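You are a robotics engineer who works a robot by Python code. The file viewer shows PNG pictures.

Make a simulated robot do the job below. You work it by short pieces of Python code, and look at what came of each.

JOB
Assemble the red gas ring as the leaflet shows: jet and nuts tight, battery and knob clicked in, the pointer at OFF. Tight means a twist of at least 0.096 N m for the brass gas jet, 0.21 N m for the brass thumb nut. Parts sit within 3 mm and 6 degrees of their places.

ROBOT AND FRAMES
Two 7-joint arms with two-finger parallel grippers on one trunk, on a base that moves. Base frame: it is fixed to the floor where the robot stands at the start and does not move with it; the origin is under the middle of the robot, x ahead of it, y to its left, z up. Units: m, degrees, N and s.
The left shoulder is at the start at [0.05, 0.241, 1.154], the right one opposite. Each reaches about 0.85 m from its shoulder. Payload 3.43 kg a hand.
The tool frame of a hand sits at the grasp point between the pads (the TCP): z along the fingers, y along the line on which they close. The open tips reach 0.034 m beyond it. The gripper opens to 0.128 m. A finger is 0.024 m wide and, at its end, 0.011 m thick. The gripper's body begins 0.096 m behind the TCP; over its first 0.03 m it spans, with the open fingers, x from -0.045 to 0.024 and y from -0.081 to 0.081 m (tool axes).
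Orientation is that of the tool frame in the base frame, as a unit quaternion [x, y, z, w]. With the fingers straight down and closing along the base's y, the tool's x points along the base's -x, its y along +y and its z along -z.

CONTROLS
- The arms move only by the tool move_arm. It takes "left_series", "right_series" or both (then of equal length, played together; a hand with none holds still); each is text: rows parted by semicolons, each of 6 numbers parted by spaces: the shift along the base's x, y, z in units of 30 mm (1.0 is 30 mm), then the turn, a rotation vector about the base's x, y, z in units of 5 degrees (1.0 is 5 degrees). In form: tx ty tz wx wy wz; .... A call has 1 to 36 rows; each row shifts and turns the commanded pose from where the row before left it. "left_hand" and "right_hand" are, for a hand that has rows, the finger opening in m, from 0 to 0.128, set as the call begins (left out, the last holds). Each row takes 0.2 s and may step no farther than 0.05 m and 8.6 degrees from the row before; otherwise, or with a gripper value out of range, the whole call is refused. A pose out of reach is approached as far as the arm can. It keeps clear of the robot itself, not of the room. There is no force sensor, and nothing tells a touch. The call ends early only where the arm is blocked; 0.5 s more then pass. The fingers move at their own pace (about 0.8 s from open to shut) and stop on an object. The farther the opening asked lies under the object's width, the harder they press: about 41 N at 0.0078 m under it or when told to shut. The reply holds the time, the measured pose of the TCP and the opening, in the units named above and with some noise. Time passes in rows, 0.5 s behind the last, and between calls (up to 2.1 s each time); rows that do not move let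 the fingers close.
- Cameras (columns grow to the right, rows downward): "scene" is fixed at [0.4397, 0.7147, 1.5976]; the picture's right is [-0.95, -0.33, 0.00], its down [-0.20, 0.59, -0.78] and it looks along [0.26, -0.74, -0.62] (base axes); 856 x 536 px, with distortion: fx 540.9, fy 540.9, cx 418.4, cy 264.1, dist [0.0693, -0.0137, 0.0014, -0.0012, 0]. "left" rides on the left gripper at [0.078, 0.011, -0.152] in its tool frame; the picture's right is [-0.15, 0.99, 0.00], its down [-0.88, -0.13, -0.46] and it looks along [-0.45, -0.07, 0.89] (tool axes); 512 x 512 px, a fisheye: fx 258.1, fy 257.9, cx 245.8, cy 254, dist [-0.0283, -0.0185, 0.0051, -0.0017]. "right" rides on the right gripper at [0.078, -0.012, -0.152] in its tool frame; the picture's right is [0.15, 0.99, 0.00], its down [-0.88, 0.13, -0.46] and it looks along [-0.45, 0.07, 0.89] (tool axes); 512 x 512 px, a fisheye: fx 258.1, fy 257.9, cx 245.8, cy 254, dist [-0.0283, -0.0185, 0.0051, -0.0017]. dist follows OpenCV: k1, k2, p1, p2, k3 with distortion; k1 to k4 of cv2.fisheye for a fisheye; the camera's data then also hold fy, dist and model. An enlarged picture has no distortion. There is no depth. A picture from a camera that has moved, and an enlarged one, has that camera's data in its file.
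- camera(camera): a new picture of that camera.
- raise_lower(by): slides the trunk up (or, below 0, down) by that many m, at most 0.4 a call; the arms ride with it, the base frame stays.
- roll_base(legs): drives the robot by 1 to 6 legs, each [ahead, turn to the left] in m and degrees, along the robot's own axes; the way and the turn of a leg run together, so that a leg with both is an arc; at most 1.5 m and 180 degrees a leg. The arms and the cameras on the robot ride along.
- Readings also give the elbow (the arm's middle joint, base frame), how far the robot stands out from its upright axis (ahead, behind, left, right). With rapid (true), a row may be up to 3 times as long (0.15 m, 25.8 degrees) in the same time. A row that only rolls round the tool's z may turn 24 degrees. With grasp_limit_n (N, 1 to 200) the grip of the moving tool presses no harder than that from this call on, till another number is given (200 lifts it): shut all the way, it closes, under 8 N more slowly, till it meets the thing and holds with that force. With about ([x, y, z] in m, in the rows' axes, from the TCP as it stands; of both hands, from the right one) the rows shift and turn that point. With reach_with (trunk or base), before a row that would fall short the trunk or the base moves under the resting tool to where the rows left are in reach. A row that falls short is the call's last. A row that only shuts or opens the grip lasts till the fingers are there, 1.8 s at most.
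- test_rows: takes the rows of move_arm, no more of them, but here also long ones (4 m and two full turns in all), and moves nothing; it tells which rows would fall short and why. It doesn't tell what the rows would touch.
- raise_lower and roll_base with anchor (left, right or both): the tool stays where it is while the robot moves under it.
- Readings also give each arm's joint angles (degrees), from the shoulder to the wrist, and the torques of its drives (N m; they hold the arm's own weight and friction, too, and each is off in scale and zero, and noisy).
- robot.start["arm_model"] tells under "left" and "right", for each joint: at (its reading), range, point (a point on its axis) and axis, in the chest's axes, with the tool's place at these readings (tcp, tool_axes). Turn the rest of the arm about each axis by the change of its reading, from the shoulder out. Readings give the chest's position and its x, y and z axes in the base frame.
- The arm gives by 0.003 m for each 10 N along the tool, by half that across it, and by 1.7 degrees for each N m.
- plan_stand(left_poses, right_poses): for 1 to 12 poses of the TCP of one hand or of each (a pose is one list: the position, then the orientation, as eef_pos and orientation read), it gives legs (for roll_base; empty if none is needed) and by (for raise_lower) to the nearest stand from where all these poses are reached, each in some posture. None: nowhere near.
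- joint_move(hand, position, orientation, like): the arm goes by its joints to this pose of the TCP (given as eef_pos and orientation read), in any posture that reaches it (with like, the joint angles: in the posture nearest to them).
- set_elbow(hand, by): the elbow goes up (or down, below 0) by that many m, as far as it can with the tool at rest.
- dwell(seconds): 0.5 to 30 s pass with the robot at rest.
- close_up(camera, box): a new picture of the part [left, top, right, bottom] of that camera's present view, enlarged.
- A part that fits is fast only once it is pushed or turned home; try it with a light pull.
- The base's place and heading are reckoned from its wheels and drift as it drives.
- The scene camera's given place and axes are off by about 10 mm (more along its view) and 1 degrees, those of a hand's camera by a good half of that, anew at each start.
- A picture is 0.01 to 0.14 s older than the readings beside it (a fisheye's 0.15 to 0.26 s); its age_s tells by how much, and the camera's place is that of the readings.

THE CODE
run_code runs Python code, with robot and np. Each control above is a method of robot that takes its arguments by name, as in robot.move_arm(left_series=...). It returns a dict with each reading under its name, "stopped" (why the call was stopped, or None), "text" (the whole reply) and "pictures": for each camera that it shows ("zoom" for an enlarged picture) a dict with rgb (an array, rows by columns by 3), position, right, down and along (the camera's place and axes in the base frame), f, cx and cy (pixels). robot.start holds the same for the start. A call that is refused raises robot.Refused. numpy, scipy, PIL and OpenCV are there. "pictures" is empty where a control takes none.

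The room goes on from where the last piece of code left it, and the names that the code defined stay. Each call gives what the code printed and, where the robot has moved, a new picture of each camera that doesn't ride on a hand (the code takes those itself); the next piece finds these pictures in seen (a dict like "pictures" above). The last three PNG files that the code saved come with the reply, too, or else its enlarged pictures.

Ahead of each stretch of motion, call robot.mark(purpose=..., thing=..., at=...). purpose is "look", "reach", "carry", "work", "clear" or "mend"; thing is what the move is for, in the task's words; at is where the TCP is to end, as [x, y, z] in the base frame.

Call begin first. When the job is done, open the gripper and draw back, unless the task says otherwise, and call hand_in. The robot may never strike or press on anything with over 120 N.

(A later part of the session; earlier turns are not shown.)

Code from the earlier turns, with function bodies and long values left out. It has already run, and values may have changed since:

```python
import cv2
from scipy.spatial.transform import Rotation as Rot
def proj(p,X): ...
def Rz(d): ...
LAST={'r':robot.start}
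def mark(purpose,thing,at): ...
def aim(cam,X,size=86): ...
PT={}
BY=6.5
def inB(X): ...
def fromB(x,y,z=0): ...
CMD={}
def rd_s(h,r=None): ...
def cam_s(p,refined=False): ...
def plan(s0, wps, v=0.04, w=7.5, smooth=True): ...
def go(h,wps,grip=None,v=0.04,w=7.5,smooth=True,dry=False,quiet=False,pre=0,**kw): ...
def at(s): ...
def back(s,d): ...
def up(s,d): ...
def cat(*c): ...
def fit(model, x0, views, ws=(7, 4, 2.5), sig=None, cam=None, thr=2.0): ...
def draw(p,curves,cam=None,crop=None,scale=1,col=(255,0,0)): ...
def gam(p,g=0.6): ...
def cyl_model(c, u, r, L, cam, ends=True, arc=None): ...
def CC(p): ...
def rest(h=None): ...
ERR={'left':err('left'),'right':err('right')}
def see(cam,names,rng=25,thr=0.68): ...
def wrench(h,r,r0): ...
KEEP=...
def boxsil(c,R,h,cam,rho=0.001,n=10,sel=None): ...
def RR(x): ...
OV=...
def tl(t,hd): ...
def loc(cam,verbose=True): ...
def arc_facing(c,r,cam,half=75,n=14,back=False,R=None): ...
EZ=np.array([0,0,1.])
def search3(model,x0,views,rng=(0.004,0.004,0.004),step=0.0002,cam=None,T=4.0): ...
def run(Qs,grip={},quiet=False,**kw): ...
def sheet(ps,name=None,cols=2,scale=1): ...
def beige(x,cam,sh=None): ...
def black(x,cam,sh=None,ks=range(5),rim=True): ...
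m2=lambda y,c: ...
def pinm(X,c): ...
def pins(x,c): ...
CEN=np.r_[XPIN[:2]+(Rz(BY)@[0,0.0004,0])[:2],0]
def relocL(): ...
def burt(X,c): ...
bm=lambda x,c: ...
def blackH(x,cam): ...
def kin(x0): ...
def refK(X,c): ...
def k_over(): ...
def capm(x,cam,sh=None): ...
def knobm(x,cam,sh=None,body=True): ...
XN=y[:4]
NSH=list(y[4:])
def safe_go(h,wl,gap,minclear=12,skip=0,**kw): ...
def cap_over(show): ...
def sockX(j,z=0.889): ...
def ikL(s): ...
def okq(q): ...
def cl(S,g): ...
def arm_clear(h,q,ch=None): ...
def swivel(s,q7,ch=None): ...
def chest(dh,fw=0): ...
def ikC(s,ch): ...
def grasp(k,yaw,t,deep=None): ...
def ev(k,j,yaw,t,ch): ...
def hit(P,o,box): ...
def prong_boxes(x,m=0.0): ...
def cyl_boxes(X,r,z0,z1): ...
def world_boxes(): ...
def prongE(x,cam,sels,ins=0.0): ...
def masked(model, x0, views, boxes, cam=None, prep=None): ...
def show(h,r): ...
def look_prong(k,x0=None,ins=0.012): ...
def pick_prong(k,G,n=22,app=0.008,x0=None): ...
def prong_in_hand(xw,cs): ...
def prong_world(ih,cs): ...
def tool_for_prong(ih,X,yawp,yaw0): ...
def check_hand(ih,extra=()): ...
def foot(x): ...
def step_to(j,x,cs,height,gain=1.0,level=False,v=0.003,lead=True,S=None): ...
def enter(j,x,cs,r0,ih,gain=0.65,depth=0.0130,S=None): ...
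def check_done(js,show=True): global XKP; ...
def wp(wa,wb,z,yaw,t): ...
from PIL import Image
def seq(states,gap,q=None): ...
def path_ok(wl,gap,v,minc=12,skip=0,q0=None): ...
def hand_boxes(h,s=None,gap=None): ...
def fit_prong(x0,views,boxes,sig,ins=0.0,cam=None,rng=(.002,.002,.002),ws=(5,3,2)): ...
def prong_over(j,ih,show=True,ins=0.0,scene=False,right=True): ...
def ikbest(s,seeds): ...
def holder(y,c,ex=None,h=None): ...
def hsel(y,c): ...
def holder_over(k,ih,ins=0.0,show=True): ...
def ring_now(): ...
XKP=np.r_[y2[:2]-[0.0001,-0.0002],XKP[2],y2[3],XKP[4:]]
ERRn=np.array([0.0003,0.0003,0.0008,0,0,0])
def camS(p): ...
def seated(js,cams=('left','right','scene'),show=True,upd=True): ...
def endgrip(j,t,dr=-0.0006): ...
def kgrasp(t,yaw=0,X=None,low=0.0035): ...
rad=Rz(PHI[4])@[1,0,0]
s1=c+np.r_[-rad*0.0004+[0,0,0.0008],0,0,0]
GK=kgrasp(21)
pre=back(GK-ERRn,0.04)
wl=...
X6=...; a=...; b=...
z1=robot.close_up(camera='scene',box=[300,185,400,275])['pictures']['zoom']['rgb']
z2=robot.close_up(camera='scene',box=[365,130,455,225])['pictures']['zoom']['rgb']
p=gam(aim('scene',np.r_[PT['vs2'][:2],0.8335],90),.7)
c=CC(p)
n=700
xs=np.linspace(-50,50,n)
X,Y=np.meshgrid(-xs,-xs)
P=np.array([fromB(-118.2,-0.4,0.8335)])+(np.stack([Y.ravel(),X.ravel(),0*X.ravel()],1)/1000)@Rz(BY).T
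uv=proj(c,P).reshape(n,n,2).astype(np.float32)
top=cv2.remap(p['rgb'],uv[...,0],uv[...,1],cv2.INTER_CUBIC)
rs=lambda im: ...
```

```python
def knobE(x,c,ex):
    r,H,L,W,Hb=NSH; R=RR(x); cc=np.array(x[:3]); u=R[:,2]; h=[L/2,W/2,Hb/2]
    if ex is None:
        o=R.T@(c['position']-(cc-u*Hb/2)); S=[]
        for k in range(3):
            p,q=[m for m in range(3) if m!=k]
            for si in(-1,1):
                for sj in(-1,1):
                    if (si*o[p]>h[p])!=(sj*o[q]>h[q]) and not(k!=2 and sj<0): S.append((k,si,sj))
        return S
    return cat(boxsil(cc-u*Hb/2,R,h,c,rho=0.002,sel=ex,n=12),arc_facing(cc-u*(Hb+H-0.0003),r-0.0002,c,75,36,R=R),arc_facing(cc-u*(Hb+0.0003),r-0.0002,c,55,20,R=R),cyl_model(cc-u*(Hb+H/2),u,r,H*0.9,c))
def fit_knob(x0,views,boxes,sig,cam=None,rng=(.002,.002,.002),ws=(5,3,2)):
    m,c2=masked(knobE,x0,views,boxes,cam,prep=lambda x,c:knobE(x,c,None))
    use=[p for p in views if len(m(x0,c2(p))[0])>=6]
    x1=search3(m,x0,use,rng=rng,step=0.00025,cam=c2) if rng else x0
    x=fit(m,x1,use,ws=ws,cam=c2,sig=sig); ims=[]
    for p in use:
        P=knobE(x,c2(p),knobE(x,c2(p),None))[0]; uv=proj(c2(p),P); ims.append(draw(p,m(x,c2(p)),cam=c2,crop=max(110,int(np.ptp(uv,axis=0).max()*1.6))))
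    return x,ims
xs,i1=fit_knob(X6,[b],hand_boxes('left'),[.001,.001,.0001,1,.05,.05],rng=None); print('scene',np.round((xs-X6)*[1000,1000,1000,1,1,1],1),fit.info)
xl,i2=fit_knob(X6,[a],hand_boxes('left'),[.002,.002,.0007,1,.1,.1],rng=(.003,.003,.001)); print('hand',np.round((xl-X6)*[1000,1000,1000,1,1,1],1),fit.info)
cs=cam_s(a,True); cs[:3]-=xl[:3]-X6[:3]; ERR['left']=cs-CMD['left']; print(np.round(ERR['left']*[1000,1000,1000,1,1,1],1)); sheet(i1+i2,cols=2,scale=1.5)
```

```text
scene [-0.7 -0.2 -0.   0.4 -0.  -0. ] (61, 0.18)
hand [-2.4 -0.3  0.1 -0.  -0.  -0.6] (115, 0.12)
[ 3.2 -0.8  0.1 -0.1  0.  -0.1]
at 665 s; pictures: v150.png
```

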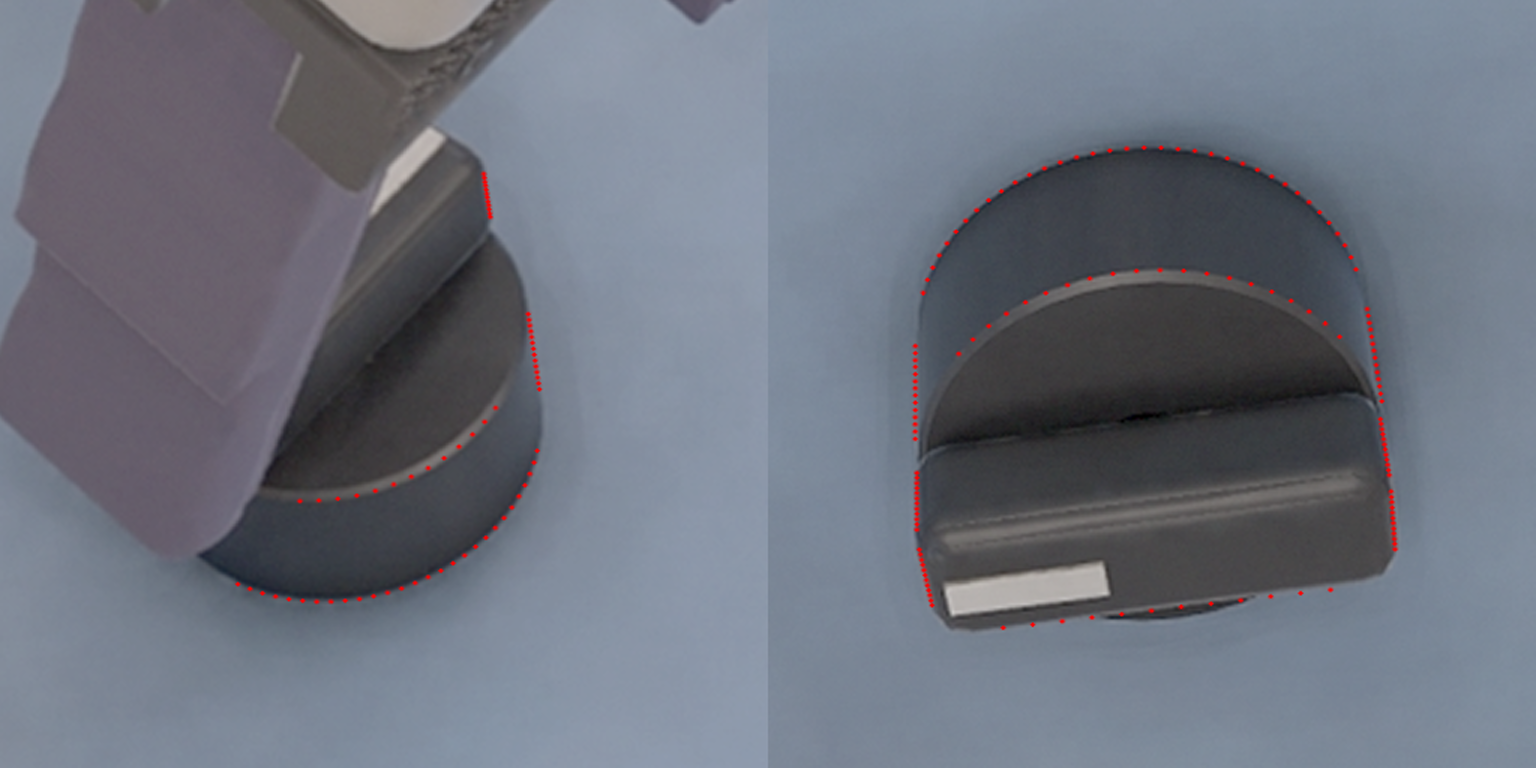

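```python
GK=kgrasp(21,yaw=-0.9,low=0.004); sg=GK.copy(); sg[:3]-=ERR['left'][:3]*[0.8,0.8,1]+[0,0,0.0002]
mark('reach','knob',at(GK))
go('left',[back(sg,0.009),(sg,0.005)],v=0.014,quiet=True); r0=rest()
relocL(); a=gam(aim('left',XN[:3]-[0,0,0.012],120),.55)
xl,i2=fit_knob(X6,[a],hand_boxes('left'),[.002,.002,.0007,1,.1,.1],rng=(.003,.003,.001)); print('hand',np.round((xl-X6)*[1000,1000,1000,1,1,1],1),fit.info)
cs=cam_s(a,True); cs[:3]-=xl[:3]-X6[:3]; d=cs-GK; print('off',np.round(d*[1000,1000,1000,1,1,1],1))
if np.abs(d[:3]).max()<0.0025:
    c=CMD['left']; dy=-d[1]*0.7 if abs(d[1])>0.0006 else 0; s=c+np.r_[0,dy,0,0,0,0]
    r0=run({'left':np.array([c,s,s,s,s,s])},{'left':0.0},quiet=True,grasp_limit_n=41); gap=r0['left_finger_gap']; print(gap)
    cs[1]+=dy; IK=prong_in_hand(X6,cs)
    if 0.032<gap<0.038:
        mark('carry','knob',at(up(CMD['left'],0.025)))
        c=CMD['left']; r=go('left',[(up(c,0.006),0.005),(up(c,0.03)+np.r_[-0.012,-0.003,0,0,0,0],0.014)],quiet=True); r=rest(); print(wrench('left',r,r0),r['left_finger_gap'])
        relocL(); x0=prong_world(IK,rd_s('left')); a=gam(aim('left',x0[:3]-[0,0,0.012],120),.55); b=gam(aim('scene',x0[:3]-[0,0,0.012],90),.55); cs=cam_s(a,True); x0=prong_world(IK,cs)
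        x,ims=fit_knob(x0,[a],hand_boxes('left',cs),[.001,.001,.001,1,1,1],rng=(.001,.001,.001)); print('in hand moved',np.round((x-x0)*[1000,1000,1000,1,1,1],1),fit.info,x[3:].round(1))
        x2,ims2=fit_knob(x,[b],hand_boxes('left',cs),[.002,.002,.0003,1,1,1],rng=(.002,.002,.0002)); print('scene',np.round((x2-x)*[1000,1000,1000,1,1,1],1),fit.info)
        sheet(ims+ims2,cols=2,scale=1.5)
```

```text
hand [-2.4 -0.7  0.9 -0.3 -0.4 -0.7] (112, 0.33)
off [-0.7  0.6 -0.4  0.3  0.1 -0.1]
0.0353
[ 0.3 -0.3 -1.3] 0.0353
in hand moved [ 1.1  0.1 -0.3  0.3 -0.  -0.1] (61, 0.11) [-90.8  -0.2  -0. ]
scene [1.2 1.2 0.1 0.  1.7 3.2] (43, 0.1)
at 671 s; pictures: scene, v151.png
```

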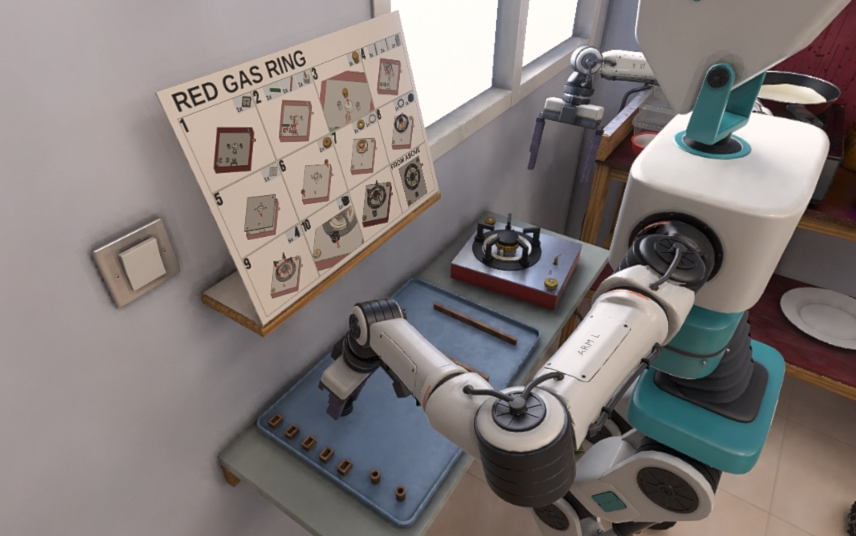

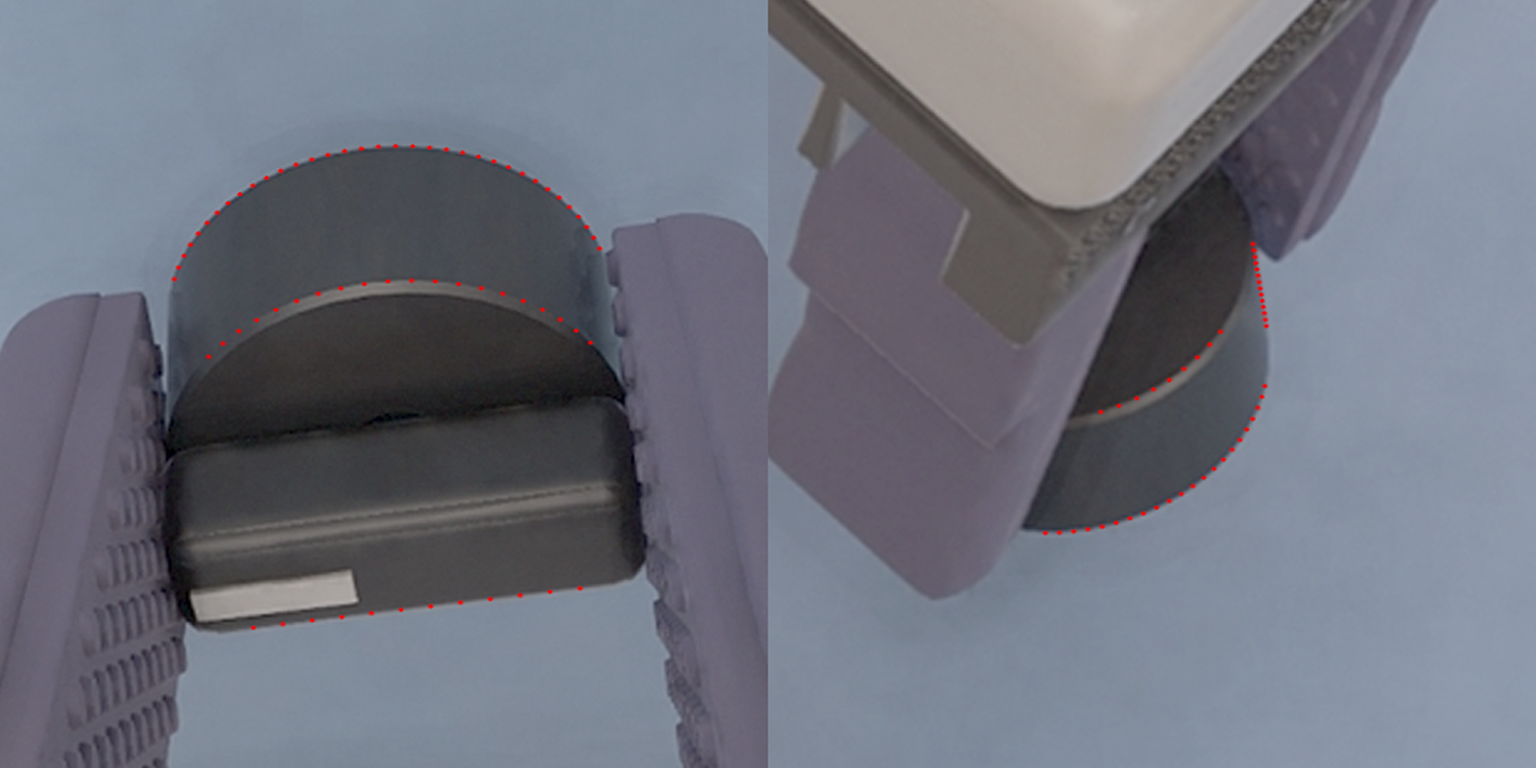

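```python
IK=prong_in_hand(x,cs)
def stemE(y,c,ex=None,top=True,zlo=0.836):   # y: top centre xyz, tilt a,b, radius
    R=Rot.from_rotvec(np.radians([y[3],y[4],0])).as_matrix(); u=R[:,2]; t=np.array(y[:3]); L=0.8507-zlo
    P=[cyl_model(t-u*(0.0015+(L-0.0015)/2),u,y[5],L-0.0015,c)]
    if top: P.append(arc_facing(t-u*0.0009,y[5]-0.0004,c,50,8,back=True,R=R))
    return cat(*P)
def reg(cam,size=None,at_=None):
    occ=hand_boxes('left')+hand_boxes('right'); A=gam(aim(cam,CEN+[0,0,0.85] if at_ is None else at_,size or {'left':250,'right':125,'scene':90}[cam]),.55)
    m,c2=masked(lambda y,c,ex:black(y,c),XKP,[A],occ+world_boxes()); mm=lambda y,c:m(np.r_[y[:3],XKP[3]+y[3],XKP[4:]],c)
    y=search3(mm,np.r_[XKP[:3],0],[A],rng=(.002,.002,.0001),step=0.00025,cam=c2)
    y=fit(mm,y,[A],ws=(4,2.5,2),cam=c2,sig=[.002,.002,.0001 if cam=='scene' else .001,.1]); print(cam,'ring seen off',np.round((y[:3]-XKP[:3])*1000,1),round(y[3],2),fit.info); return XKP[:3]-y[:3]
see('right',['stud2'],thr=0.6); loc('right',verbose=False); OV.clear()
V=np.array(PT['vs2']); vs=[]
for cam,sz in(('right',60),('scene',90)):
    p=gam(aim(cam,V-[0,0,0.005],sz),.6); p['shift']=reg(cam); vs.append(p)
y0=np.r_[V,0,0,0.0036]
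y1=search3(stemE,y0,vs,rng=(.002,.002,.001),step=0.00025,cam=camS); ST=fit(stemE,y1,vs,ws=(4,2.5,2),cam=camS,sig=[.002,.002,.001,1,1,.001]); print(ST,inB(ST[:3]),fit.info)
KEEP['stem']=vs
sheet([draw(p,stemE(ST,camS(p)),cam=camS,crop=130) for p in vs],cols=2,scale=1.5)
```

```text
0.97 [2 2] stud2 280.4 256.2 r 2.98 (45, 0.05)
right ring seen off [ 0.2  1.8 -1.3] -0.01 (123, 0.27)
scene ring seen off [-0.2  0.2 -0.1] 0.02 (156, 0.21)
[ 0.5483 -0.1951  0.8518  0.0146  0.003   0.0039] [-118.6   -0.2  851.8] (62, 0.08)
at 671 s; pictures: v152.png
```

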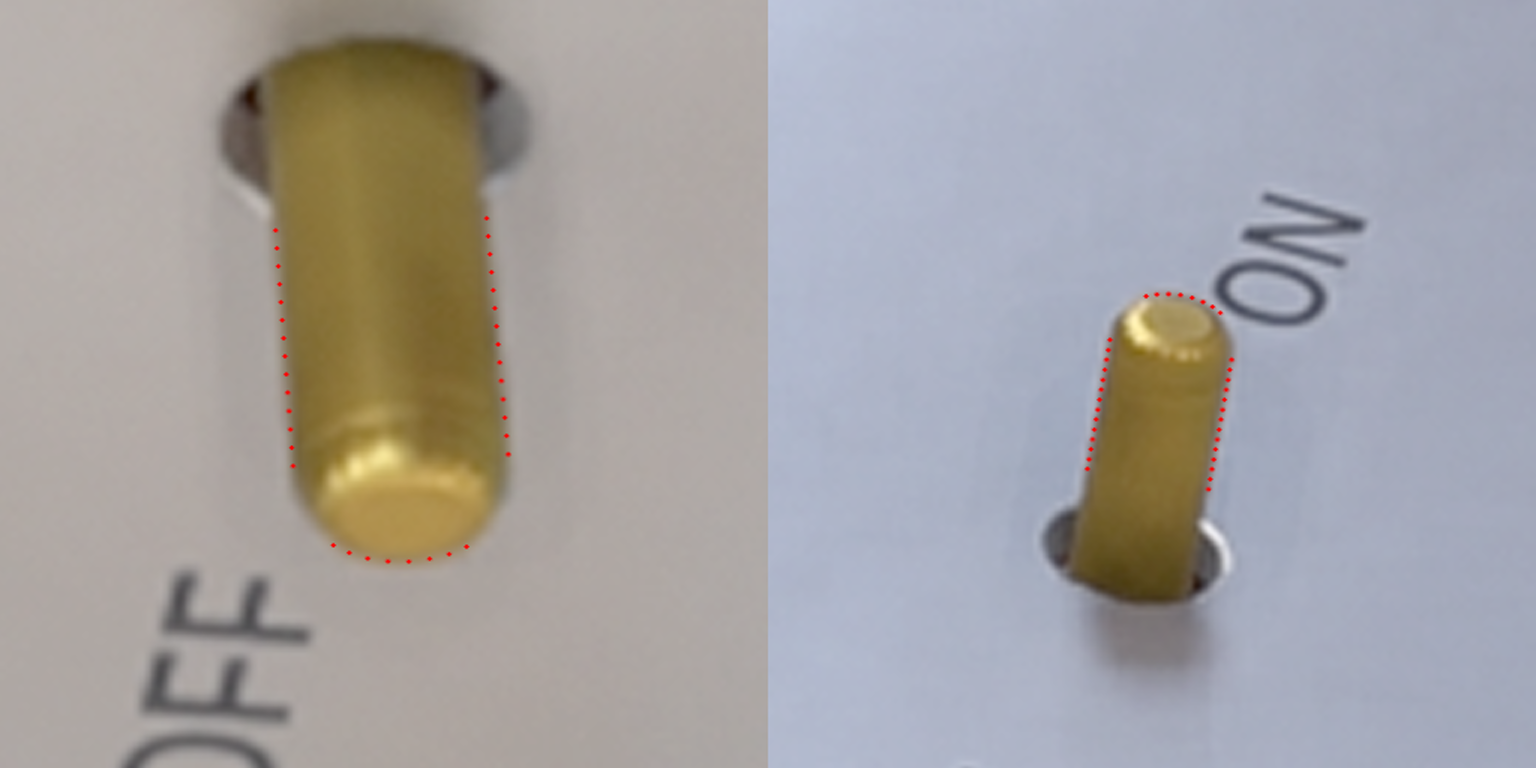

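```python
HK=NSH[1]+NSH[4]
T=tool_for_prong(IK,ST[:3]+[0,0,HK+0.013],BY+90,187); print(T)
ERR['left']=np.array([-0.0003,0.0,0.0005,0,0,0]); Tc=T-ERR['left']
kp=lambda a_,b_,z,y:np.r_[a_,b_,z,y,tl(21,y)]
wl=[kp(0.675,0.30,0.85,20),kp(0.635,0.19,0.87,60),kp(0.585,0.05,0.888,105),kp(0.55,-0.08,0.897,148),kp(0.543,-0.17,0.89,180),(Tc,0.012)]
if path_ok(wl,0.036,0.042):
    mark('carry','knob',at(Tc)); r=go('left',wl,v=0.042,quiet=True); r0=rest(); print(r0['left_joint angles'],r0['left_finger_gap'],arm_clear('left',np.array(r0['left_joint angles'])))
    see('right',['stud2'],thr=0.6); loc('right',verbose=False); OV.clear(); relocL()
    vs=[gam(aim(cam,ST[:3]+[0,0,0.012],sz),.55) for cam,sz in(('left',130),('right',86),('scene',90))]
    cs=cam_s(vs[0],True); x0=prong_world(IK,cs)
    sheet([draw(p,cat(stemE(ST,CC(p)),knobE(x0,CC(p),knobE(x0,CC(p),None))),crop=cr) for p,cr in zip(vs,(420,300,220))],cols=3,scale=1.3)
```

```text
[  0.5472  -0.1953   0.8729 186.6829 -20.8414  -2.3124]
rows 31 hand {} arm 37 J2 min -8 J4 max 132 J6 58 98 J7 -147 90 every row is in reach
[94.9, -7.8, -100.5, 77.7, -61.5, 79.9, 89.3] 0.0353 ({'leaf1': 38}, array([0.6046, 0.109 , 1.1732]))
0.97 [2 2] stud2 280.4 256.2 r 2.98 (44, 0.06)
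at 678 s; pictures: scene, v153.png
```

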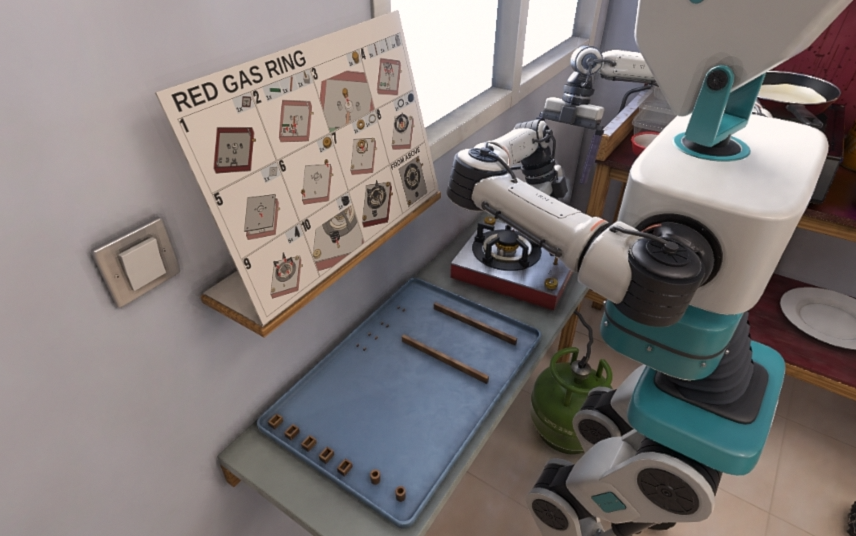

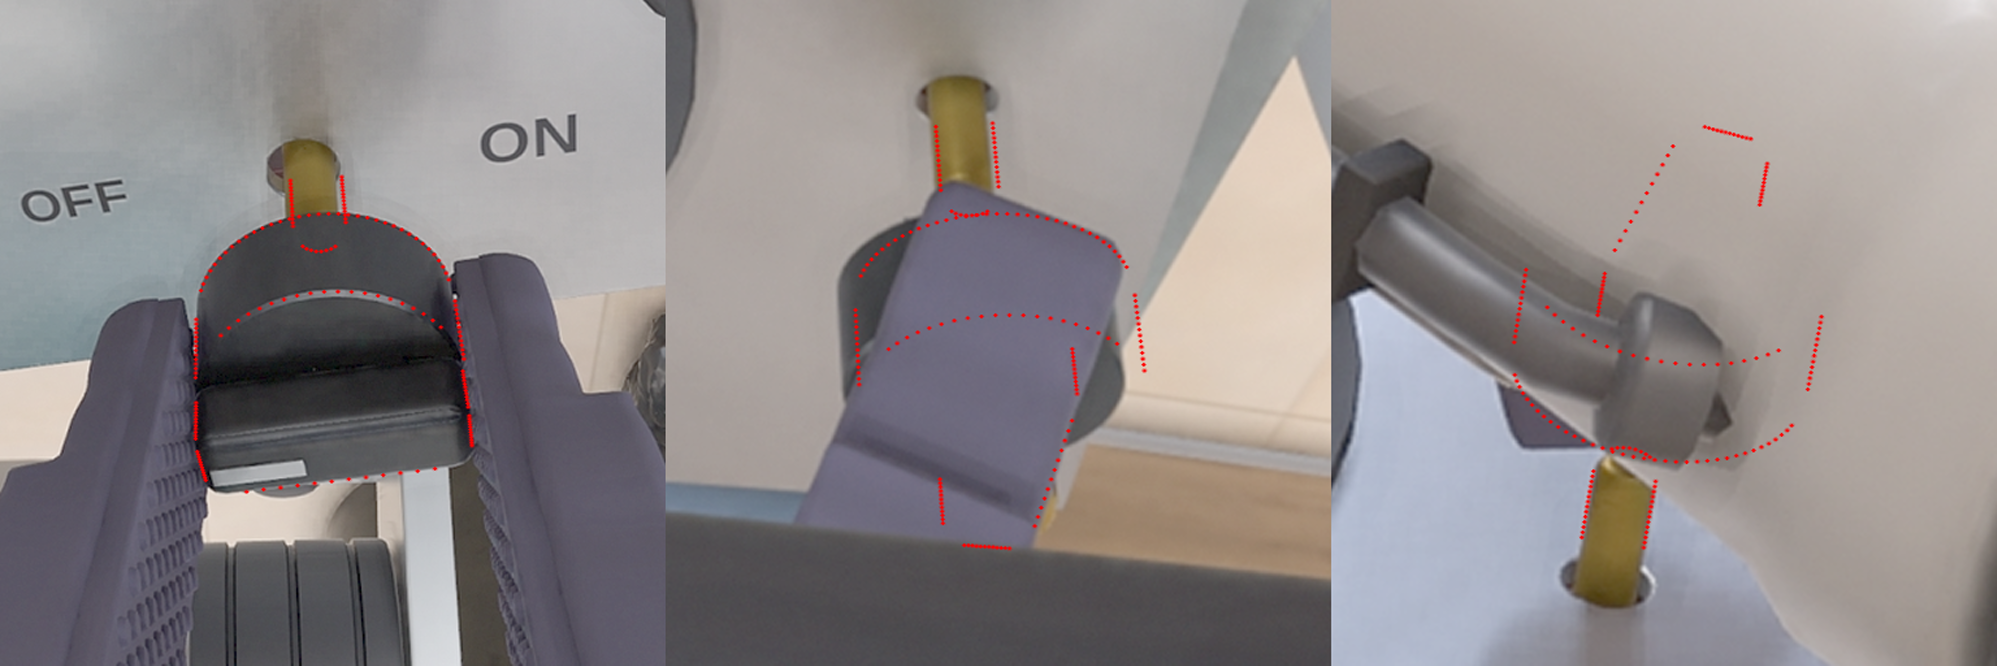

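```python
def knob_over(ik,show=True,dxy=np.zeros(3)):
    see('right',['stud2'],thr=0.6); loc('right',verbose=False); OV.clear(); relocL()
    vs=[gam(aim(cam,ST[:3]+[0,0,0.008],sz),.55) for cam,sz in(('left',120),('right',80))]
    cs0=cam_s(vs[0],True); x0=prong_world(ik,cs0); zb=x0[2]-HK
    for p in vs:
        p['shift']=reg(p['cam']); c=camS(p); v=ST[:3]-c['position']; el=-v[2]/np.linalg.norm(v[:2]); e=np.cross(EZ,v); e/=np.linalg.norm(e)
        zhi=min(0.849,zb-0.0175*el-0.001) if p['cam']=='left' else min(0.849,zb-0.026*el); zlo=0.8355
        if zhi-zlo>0.002:
            mdl=lambda y,c:cyl_model(np.r_[ST[:2],(zhi+zlo)/2]+e*y[0],EZ,y[1],zhi-zlo,c)
            y=fit(mdl,[0,ST[5]],[p],ws=(8,4,2.5),cam=camS,sig=[.002,.0002]); print('  stem lateral',round(y[0]*1000,2),'r',round(y[1]*1000,2),fit.info); LAT[p['cam']]=y[0]
        p['shift']=p['shift']-e*LAT[p['cam']]
    cs=cs0.copy(); cs[:3]+=vs[0]['shift']; x0=prong_world(ik,cs); x0[:3]+=dxy
    def km(x,c,ex):
        if c['position'][1]<-0.35:
            R=RR(x); u=R[:,2]; return cyl_model(np.array(x[:3])-u*(NSH[4]+NSH[1]/2),u,NSH[0],NSH[1]*0.85,c)
        return knobE(x,c,ex)
    m,c2=masked(km,x0,vs,[(b[0],b[1],b[2]*[1.1,0.8,1]) for b in hand_boxes('left',cs)],camS,prep=lambda x,c:knobE(x,c,None))
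    x1=search3(m,x0,vs,rng=(.003,.001,.001),step=0.00025,cam=c2); x=fit(m,x1,vs,ws=(5,3,2),cam=c2,sig=[.001,.001,.001,1,.3,.3])
    bt=lambda x:np.round(Rz(-BY)@(x[:3]-RR(x)[:,2]*HK-ST[:3])*1000,1)
    print('knob bottom - stem top (B axes): by hand',bt(prong_world(ik,cs)),'fitted',bt(x),'yaw off',round(x[3]-BY-90,1),'tilt',x[4:].round(1),fit.info,[len(m(x,c2(p))[0]) for p in vs])
    if show: sheet([draw(p,cat(stemE(ST,camS(p),top=False),m(x,c2(p))),cam=camS,crop=cr) for p,cr in zip(vs,(400,280))],cols=2,scale=1.6)
    return x,cs
LAT={'left':0,'right':0}
x,cs=knob_over(IK)
```

```text
0.97 [0 0] stud2 280.4 249.9 r 2.99 (42, 0.05)
left ring seen off [-1.4  1.4 -0.3] 0.01 (121, 0.14)
  stem lateral 0.5 r 3.96 (28, 0.09)
right ring seen off [ 0.1  1.9 -1.3] 0.0 (132, 0.27)
  stem lateral -0.08 r 3.88 (28, 0.07)
knob bottom - stem top (B axes): by hand [-0.7 -0.9 13.7] fitted [-0.3 -1.  13.8] yaw off -0.2 tilt [-0.1  0.1] (127, 0.21) [144, 20]
at 678 s; pictures: v154.png
```

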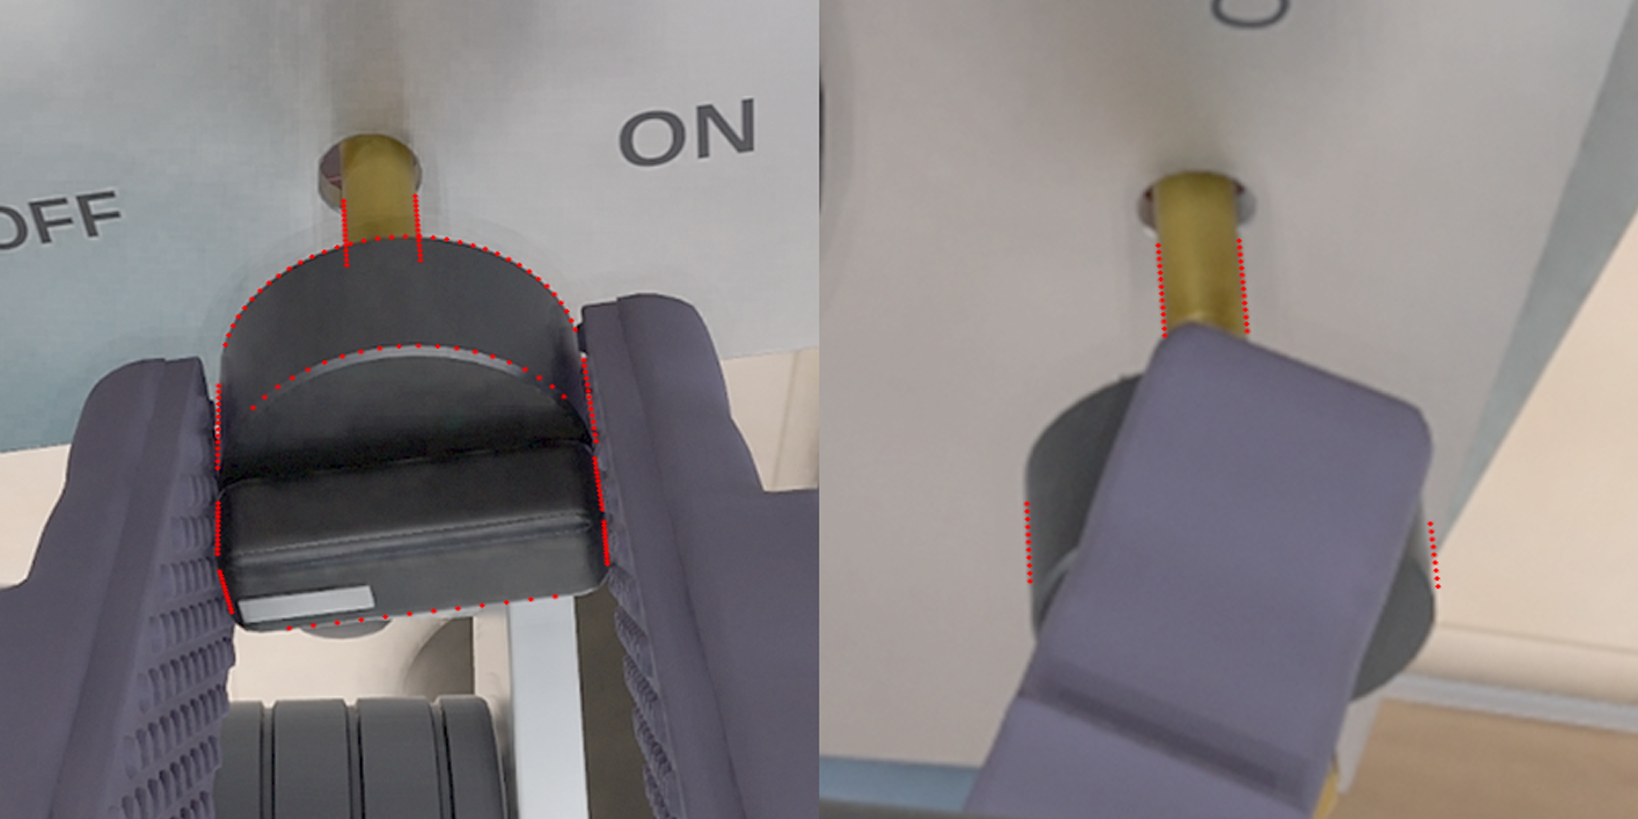

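```python
IK=prong_in_hand(x,cs)
def kb(x): return x[:3]-RR(x)[:,2]*HK
d=ST[:3]+[0,0,0.002]-kb(x); d[:2]*=0.85; s=CMD['left']+np.r_[d,0,0,0]
go('left',[(s,0.005)],quiet=True); r0=rest(); x,cs=knob_over(IK)
```

```text
0.96 [2 2] stud2 280.6 256.2 r 2.98 (43, 0.05)
left ring seen off [-1.5  1.2 -1. ] 0.03 (116, 0.19)
right ring seen off [ 0.2  1.9 -1.3] 0.0 (122, 0.24)
knob bottom - stem top (B axes): by hand [ 0.9 -0.5  2.3] fitted [ 0.8 -0.4  2.3] yaw off -0.1 tilt [0.  0.2] (136, 0.22) [144, 19]
at 680 s; pictures: scene, v155.png
```

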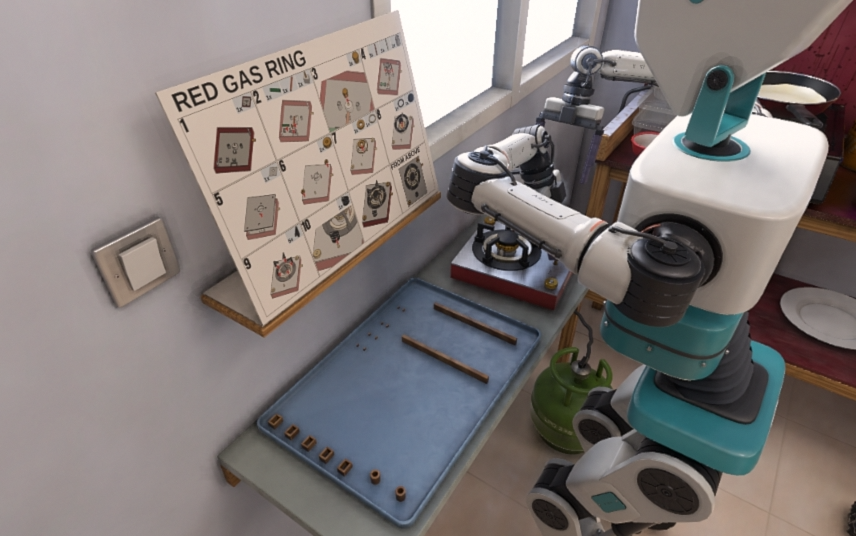

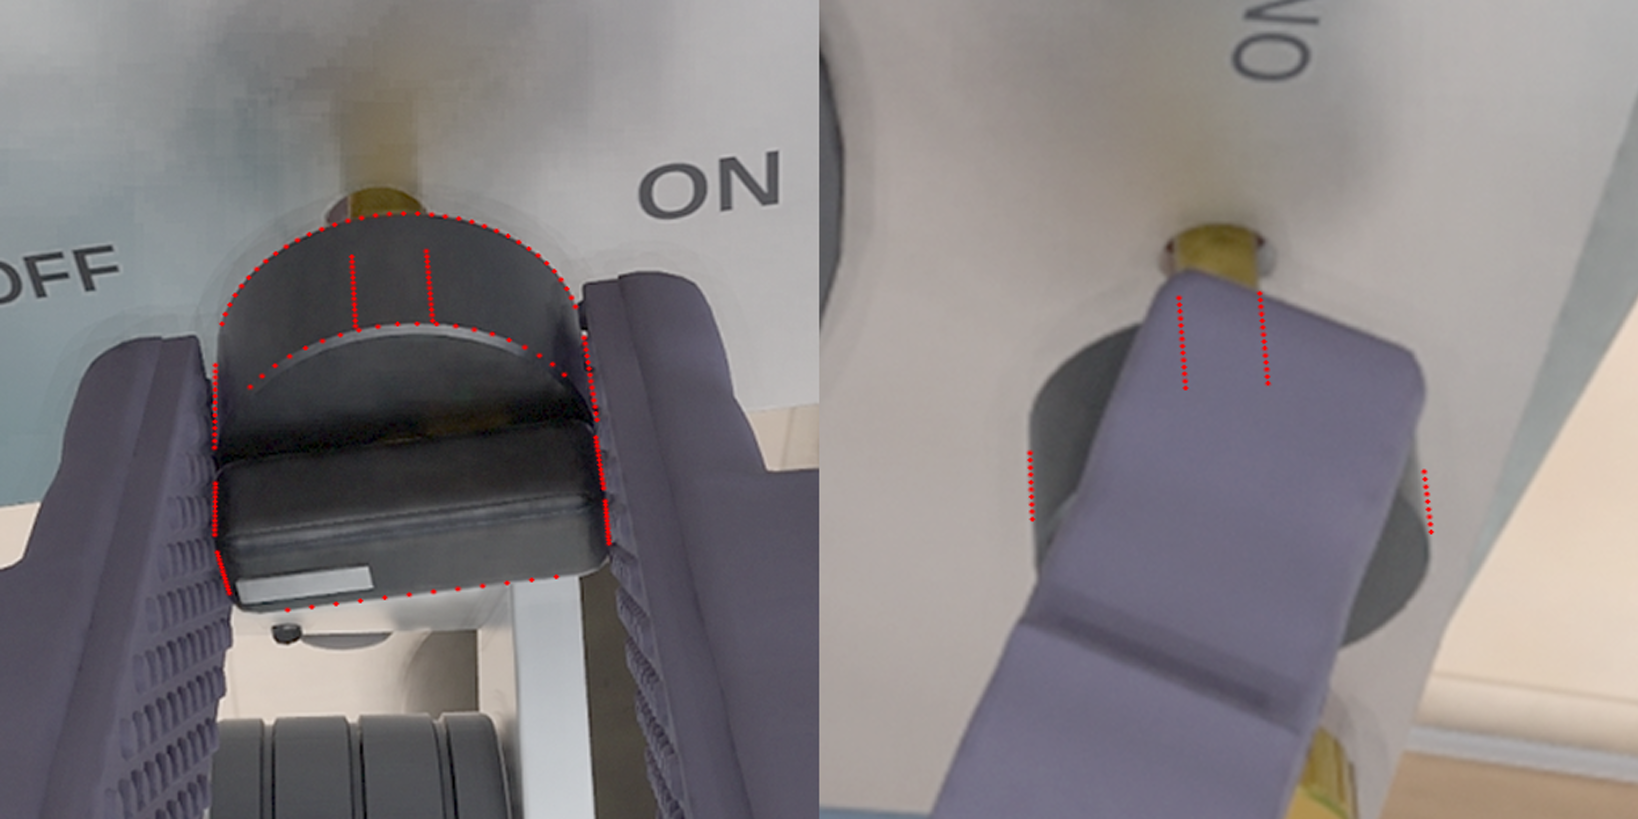

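```python
IK=prong_in_hand(x,cs); c=CMD['left']; e0=rd_s('left',r0)-c
d=ST[:3]-kb(x); s1=c+np.r_[d[:2]*0.75,-0.0012,0,0,0]; s2=c+np.r_[d[:2]*0.75,d[2]-0.0038,0,0,0]
mark('work','knob',at(up(s2,-0.012)))
r=go('left',[(s1,0.0012),(s2,0.002)],quiet=True); F=wrench('left',r,r0); e=(rd_s('left',r)-CMD['left']-e0)[:3]*1000; print(F,e.round(1))
ok=not(F[2]<-3.5 or (F[2]<-2 and e[2]>1.5))
if ok: r=go('left',[up(CMD['left'],-0.0075)],v=0.003,quiet=True)
r=rest(); print(ok,wrench('left',r,r0),((rd_s('left',r)-CMD['left']-e0)[:3]*1000).round(1)); x,cs=knob_over(IK)
```

```text
[-0.  -0.2  0. ] [ 0.6  0.4 -0.4]
True [-0.7 -0.1 -1.1] [ 0.4 -0.3 -0.3]
0.97 [2 2] stud2 280.4 256.2 r 2.99 (44, 0.07)
left ring seen off [-0.7  0.8 -0.6] 0.03 (109, 0.15)
right ring seen off [ 0.1  1.9 -1.4] 0.01 (125, 0.24)
knob bottom - stem top (B axes): by hand [ -0.1   0.1 -12.2] fitted [ -0.    0.1 -12.1] yaw off -0.0 tilt [0.  0.2] (123, 0.19) [144, 19]
at 683 s; pictures: scene, v156.png
```

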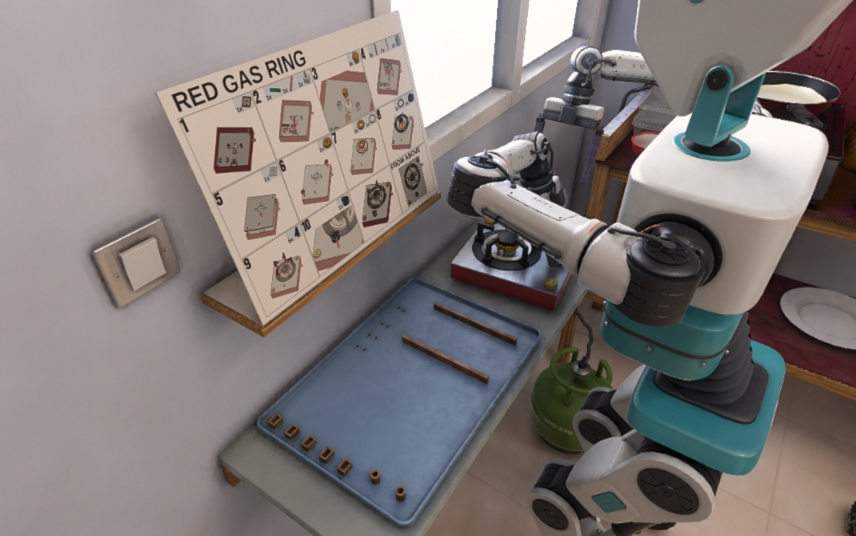

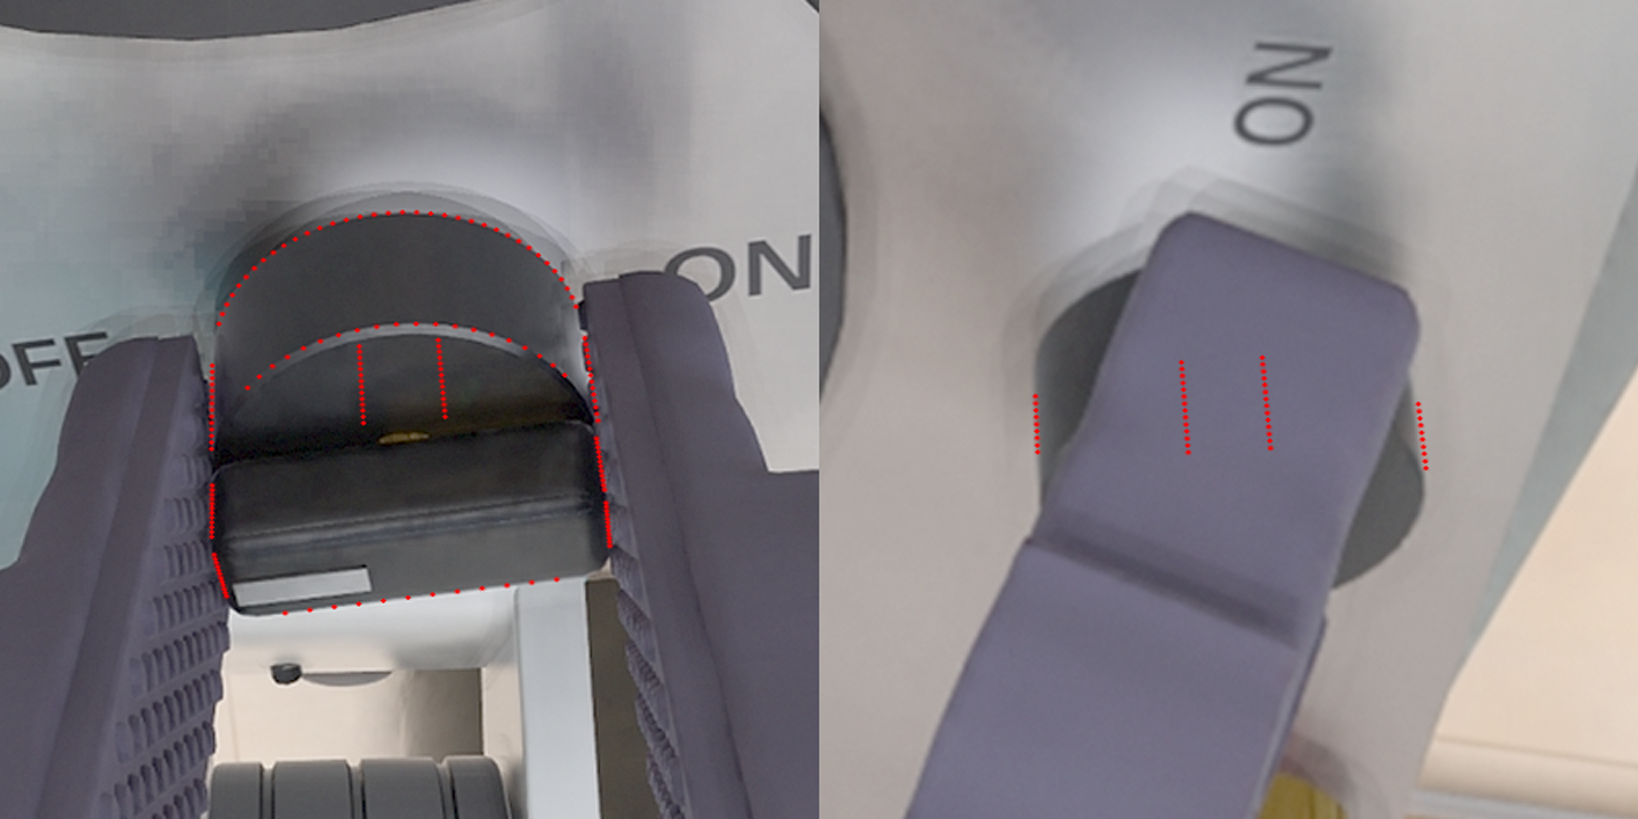

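```python
r0=LAST['r']; z0=rd_s('left',r0)[2]; zc0=CMD['left'][2]; hist=[]
for i,dz in enumerate([0.003,0.002,0.002,0.002]):
    r=go('left',[up(CMD['left'],-dz)],v=0.002,quiet=True); F=wrench('left',r,r0); z=rd_s('left',r)
    print('cmd',round((zc0-CMD['left'][2])*1000,1),'moved',round((z0-z[2])*1000,1),'xy',((z-CMD['left']-e0)[:2]*1000).round(1),'F',F)
    if F[2]<-16: break
r=rest(); print(wrench('left',r,r0)); x,cs=knob_over(IK)
```

```text
cmd 3.0 moved 2.2 xy [ 1.8 -0.7] F [ 0.1 -0.3 -2.4]
cmd 5.0 moved 3.7 xy [ 0.6 -0.8] F [ 0.2 -1.7 -7.1]
cmd 7.0 moved 3.8 xy [ 0.6 -0.9] F [  0.2  -1.4 -10. ]
cmd 9.0 moved 3.8 xy [ 0.6 -0.9] F [  0.4  -1.8 -14. ]
[  0.3  -1.9 -13.5]
0.96 [1 2] stud2 278.9 254.8 r 2.99 (48, 0.06)
left ring seen off [-0.7  0.5 -1.3] -0.01 (111, 0.11)
right ring seen off [ 0.2  2.1 -1.7] 0.03 (120, 0.24)
knob bottom - stem top (B axes): by hand [  0.1   0.5 -14.9] fitted [  0.1   0.6 -14.9] yaw off -0.4 tilt [0.3 0.5] (131, 0.23) [144, 18]
at 685 s; pictures: scene, v157.png
```

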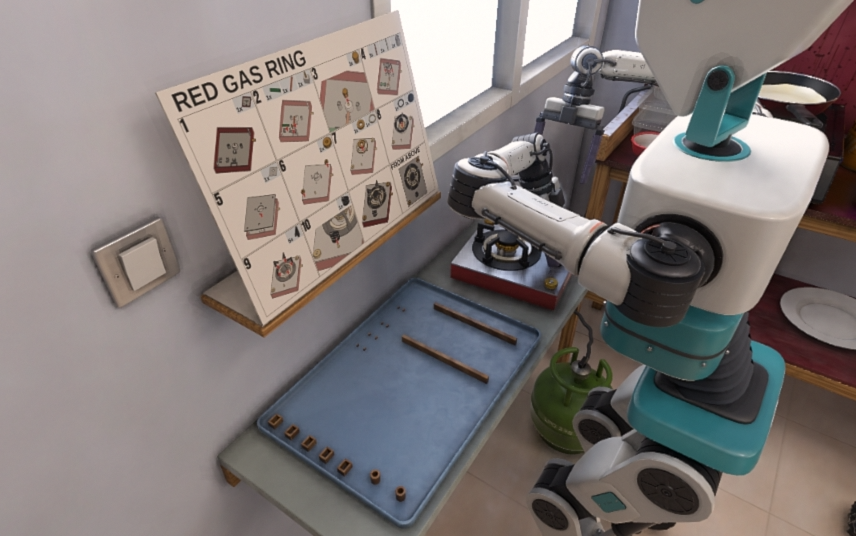

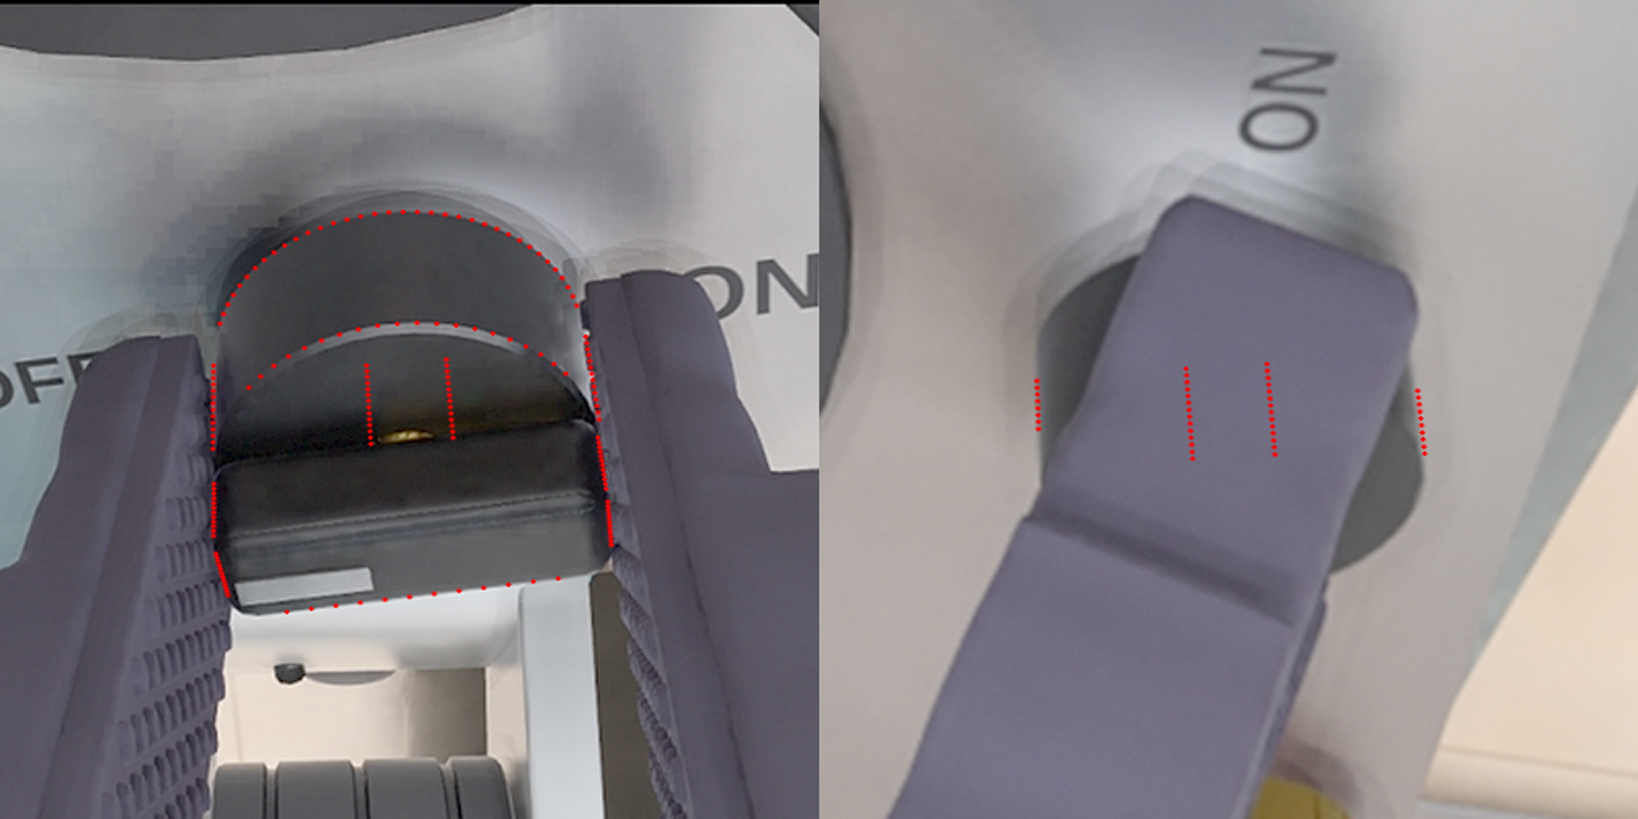

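```python
def sliver():
    relocL(); x0=prong_world(IK,rd_s('left')); p=gam(aim('left',x0[:3]-[0,0,0.012],44),.5); return p,x0
p1,x1=sliver()
r=go('left',[up(CMD['left'],-0.0055)],v=0.003,quiet=True); z=rd_s('left',r); print('moved',round((z0-z[2])*1000,1),wrench('left',r,r0),r['left_finger_gap'])
zs=z0-0.0032          # reading at which the knob just sits home
s=CMD['left'].copy(); s[2]=zc0-0.0032+0.0022
r=go('left',[(up(s,-0.0022),0.004),(s,0.0012)],quiet=True,smooth=False); r=rest(); z=rd_s('left',r); print('pull: moved',round((z0-z[2])*1000,1),wrench('left',r,r0))
p2,x2=sliver(); x,cs=knob_over(IK)
Image.fromarray(np.hstack([cv2.resize(p['rgb'],(768,768),interpolation=cv2.INTER_CUBIC) for p in(p1,p2)])).save('m8.png')
```

```text
moved 3.7 [  0.3  -4.  -27.9] 0.0353
pull: moved -0.5 [ 0.5 -0.2 -0.4]
0.95 [4 6] stud2 281.8 261.6 r 3.0 (45, 0.06)
left ring seen off [-0.5  0.9  2.4] -0.03 (112, 0.17)
right ring seen off [ 0.   1.9 -1.3] -0.01 (134, 0.26)
knob bottom - stem top (B axes): by hand [ -0.    0.4 -14.9] fitted [  0.1   0.4 -14.9] yaw off -0.0 tilt [0.2 0.3] (120, 0.21) [144, 18]
at 688 s; pictures: scene, v158.png, m8.png
```

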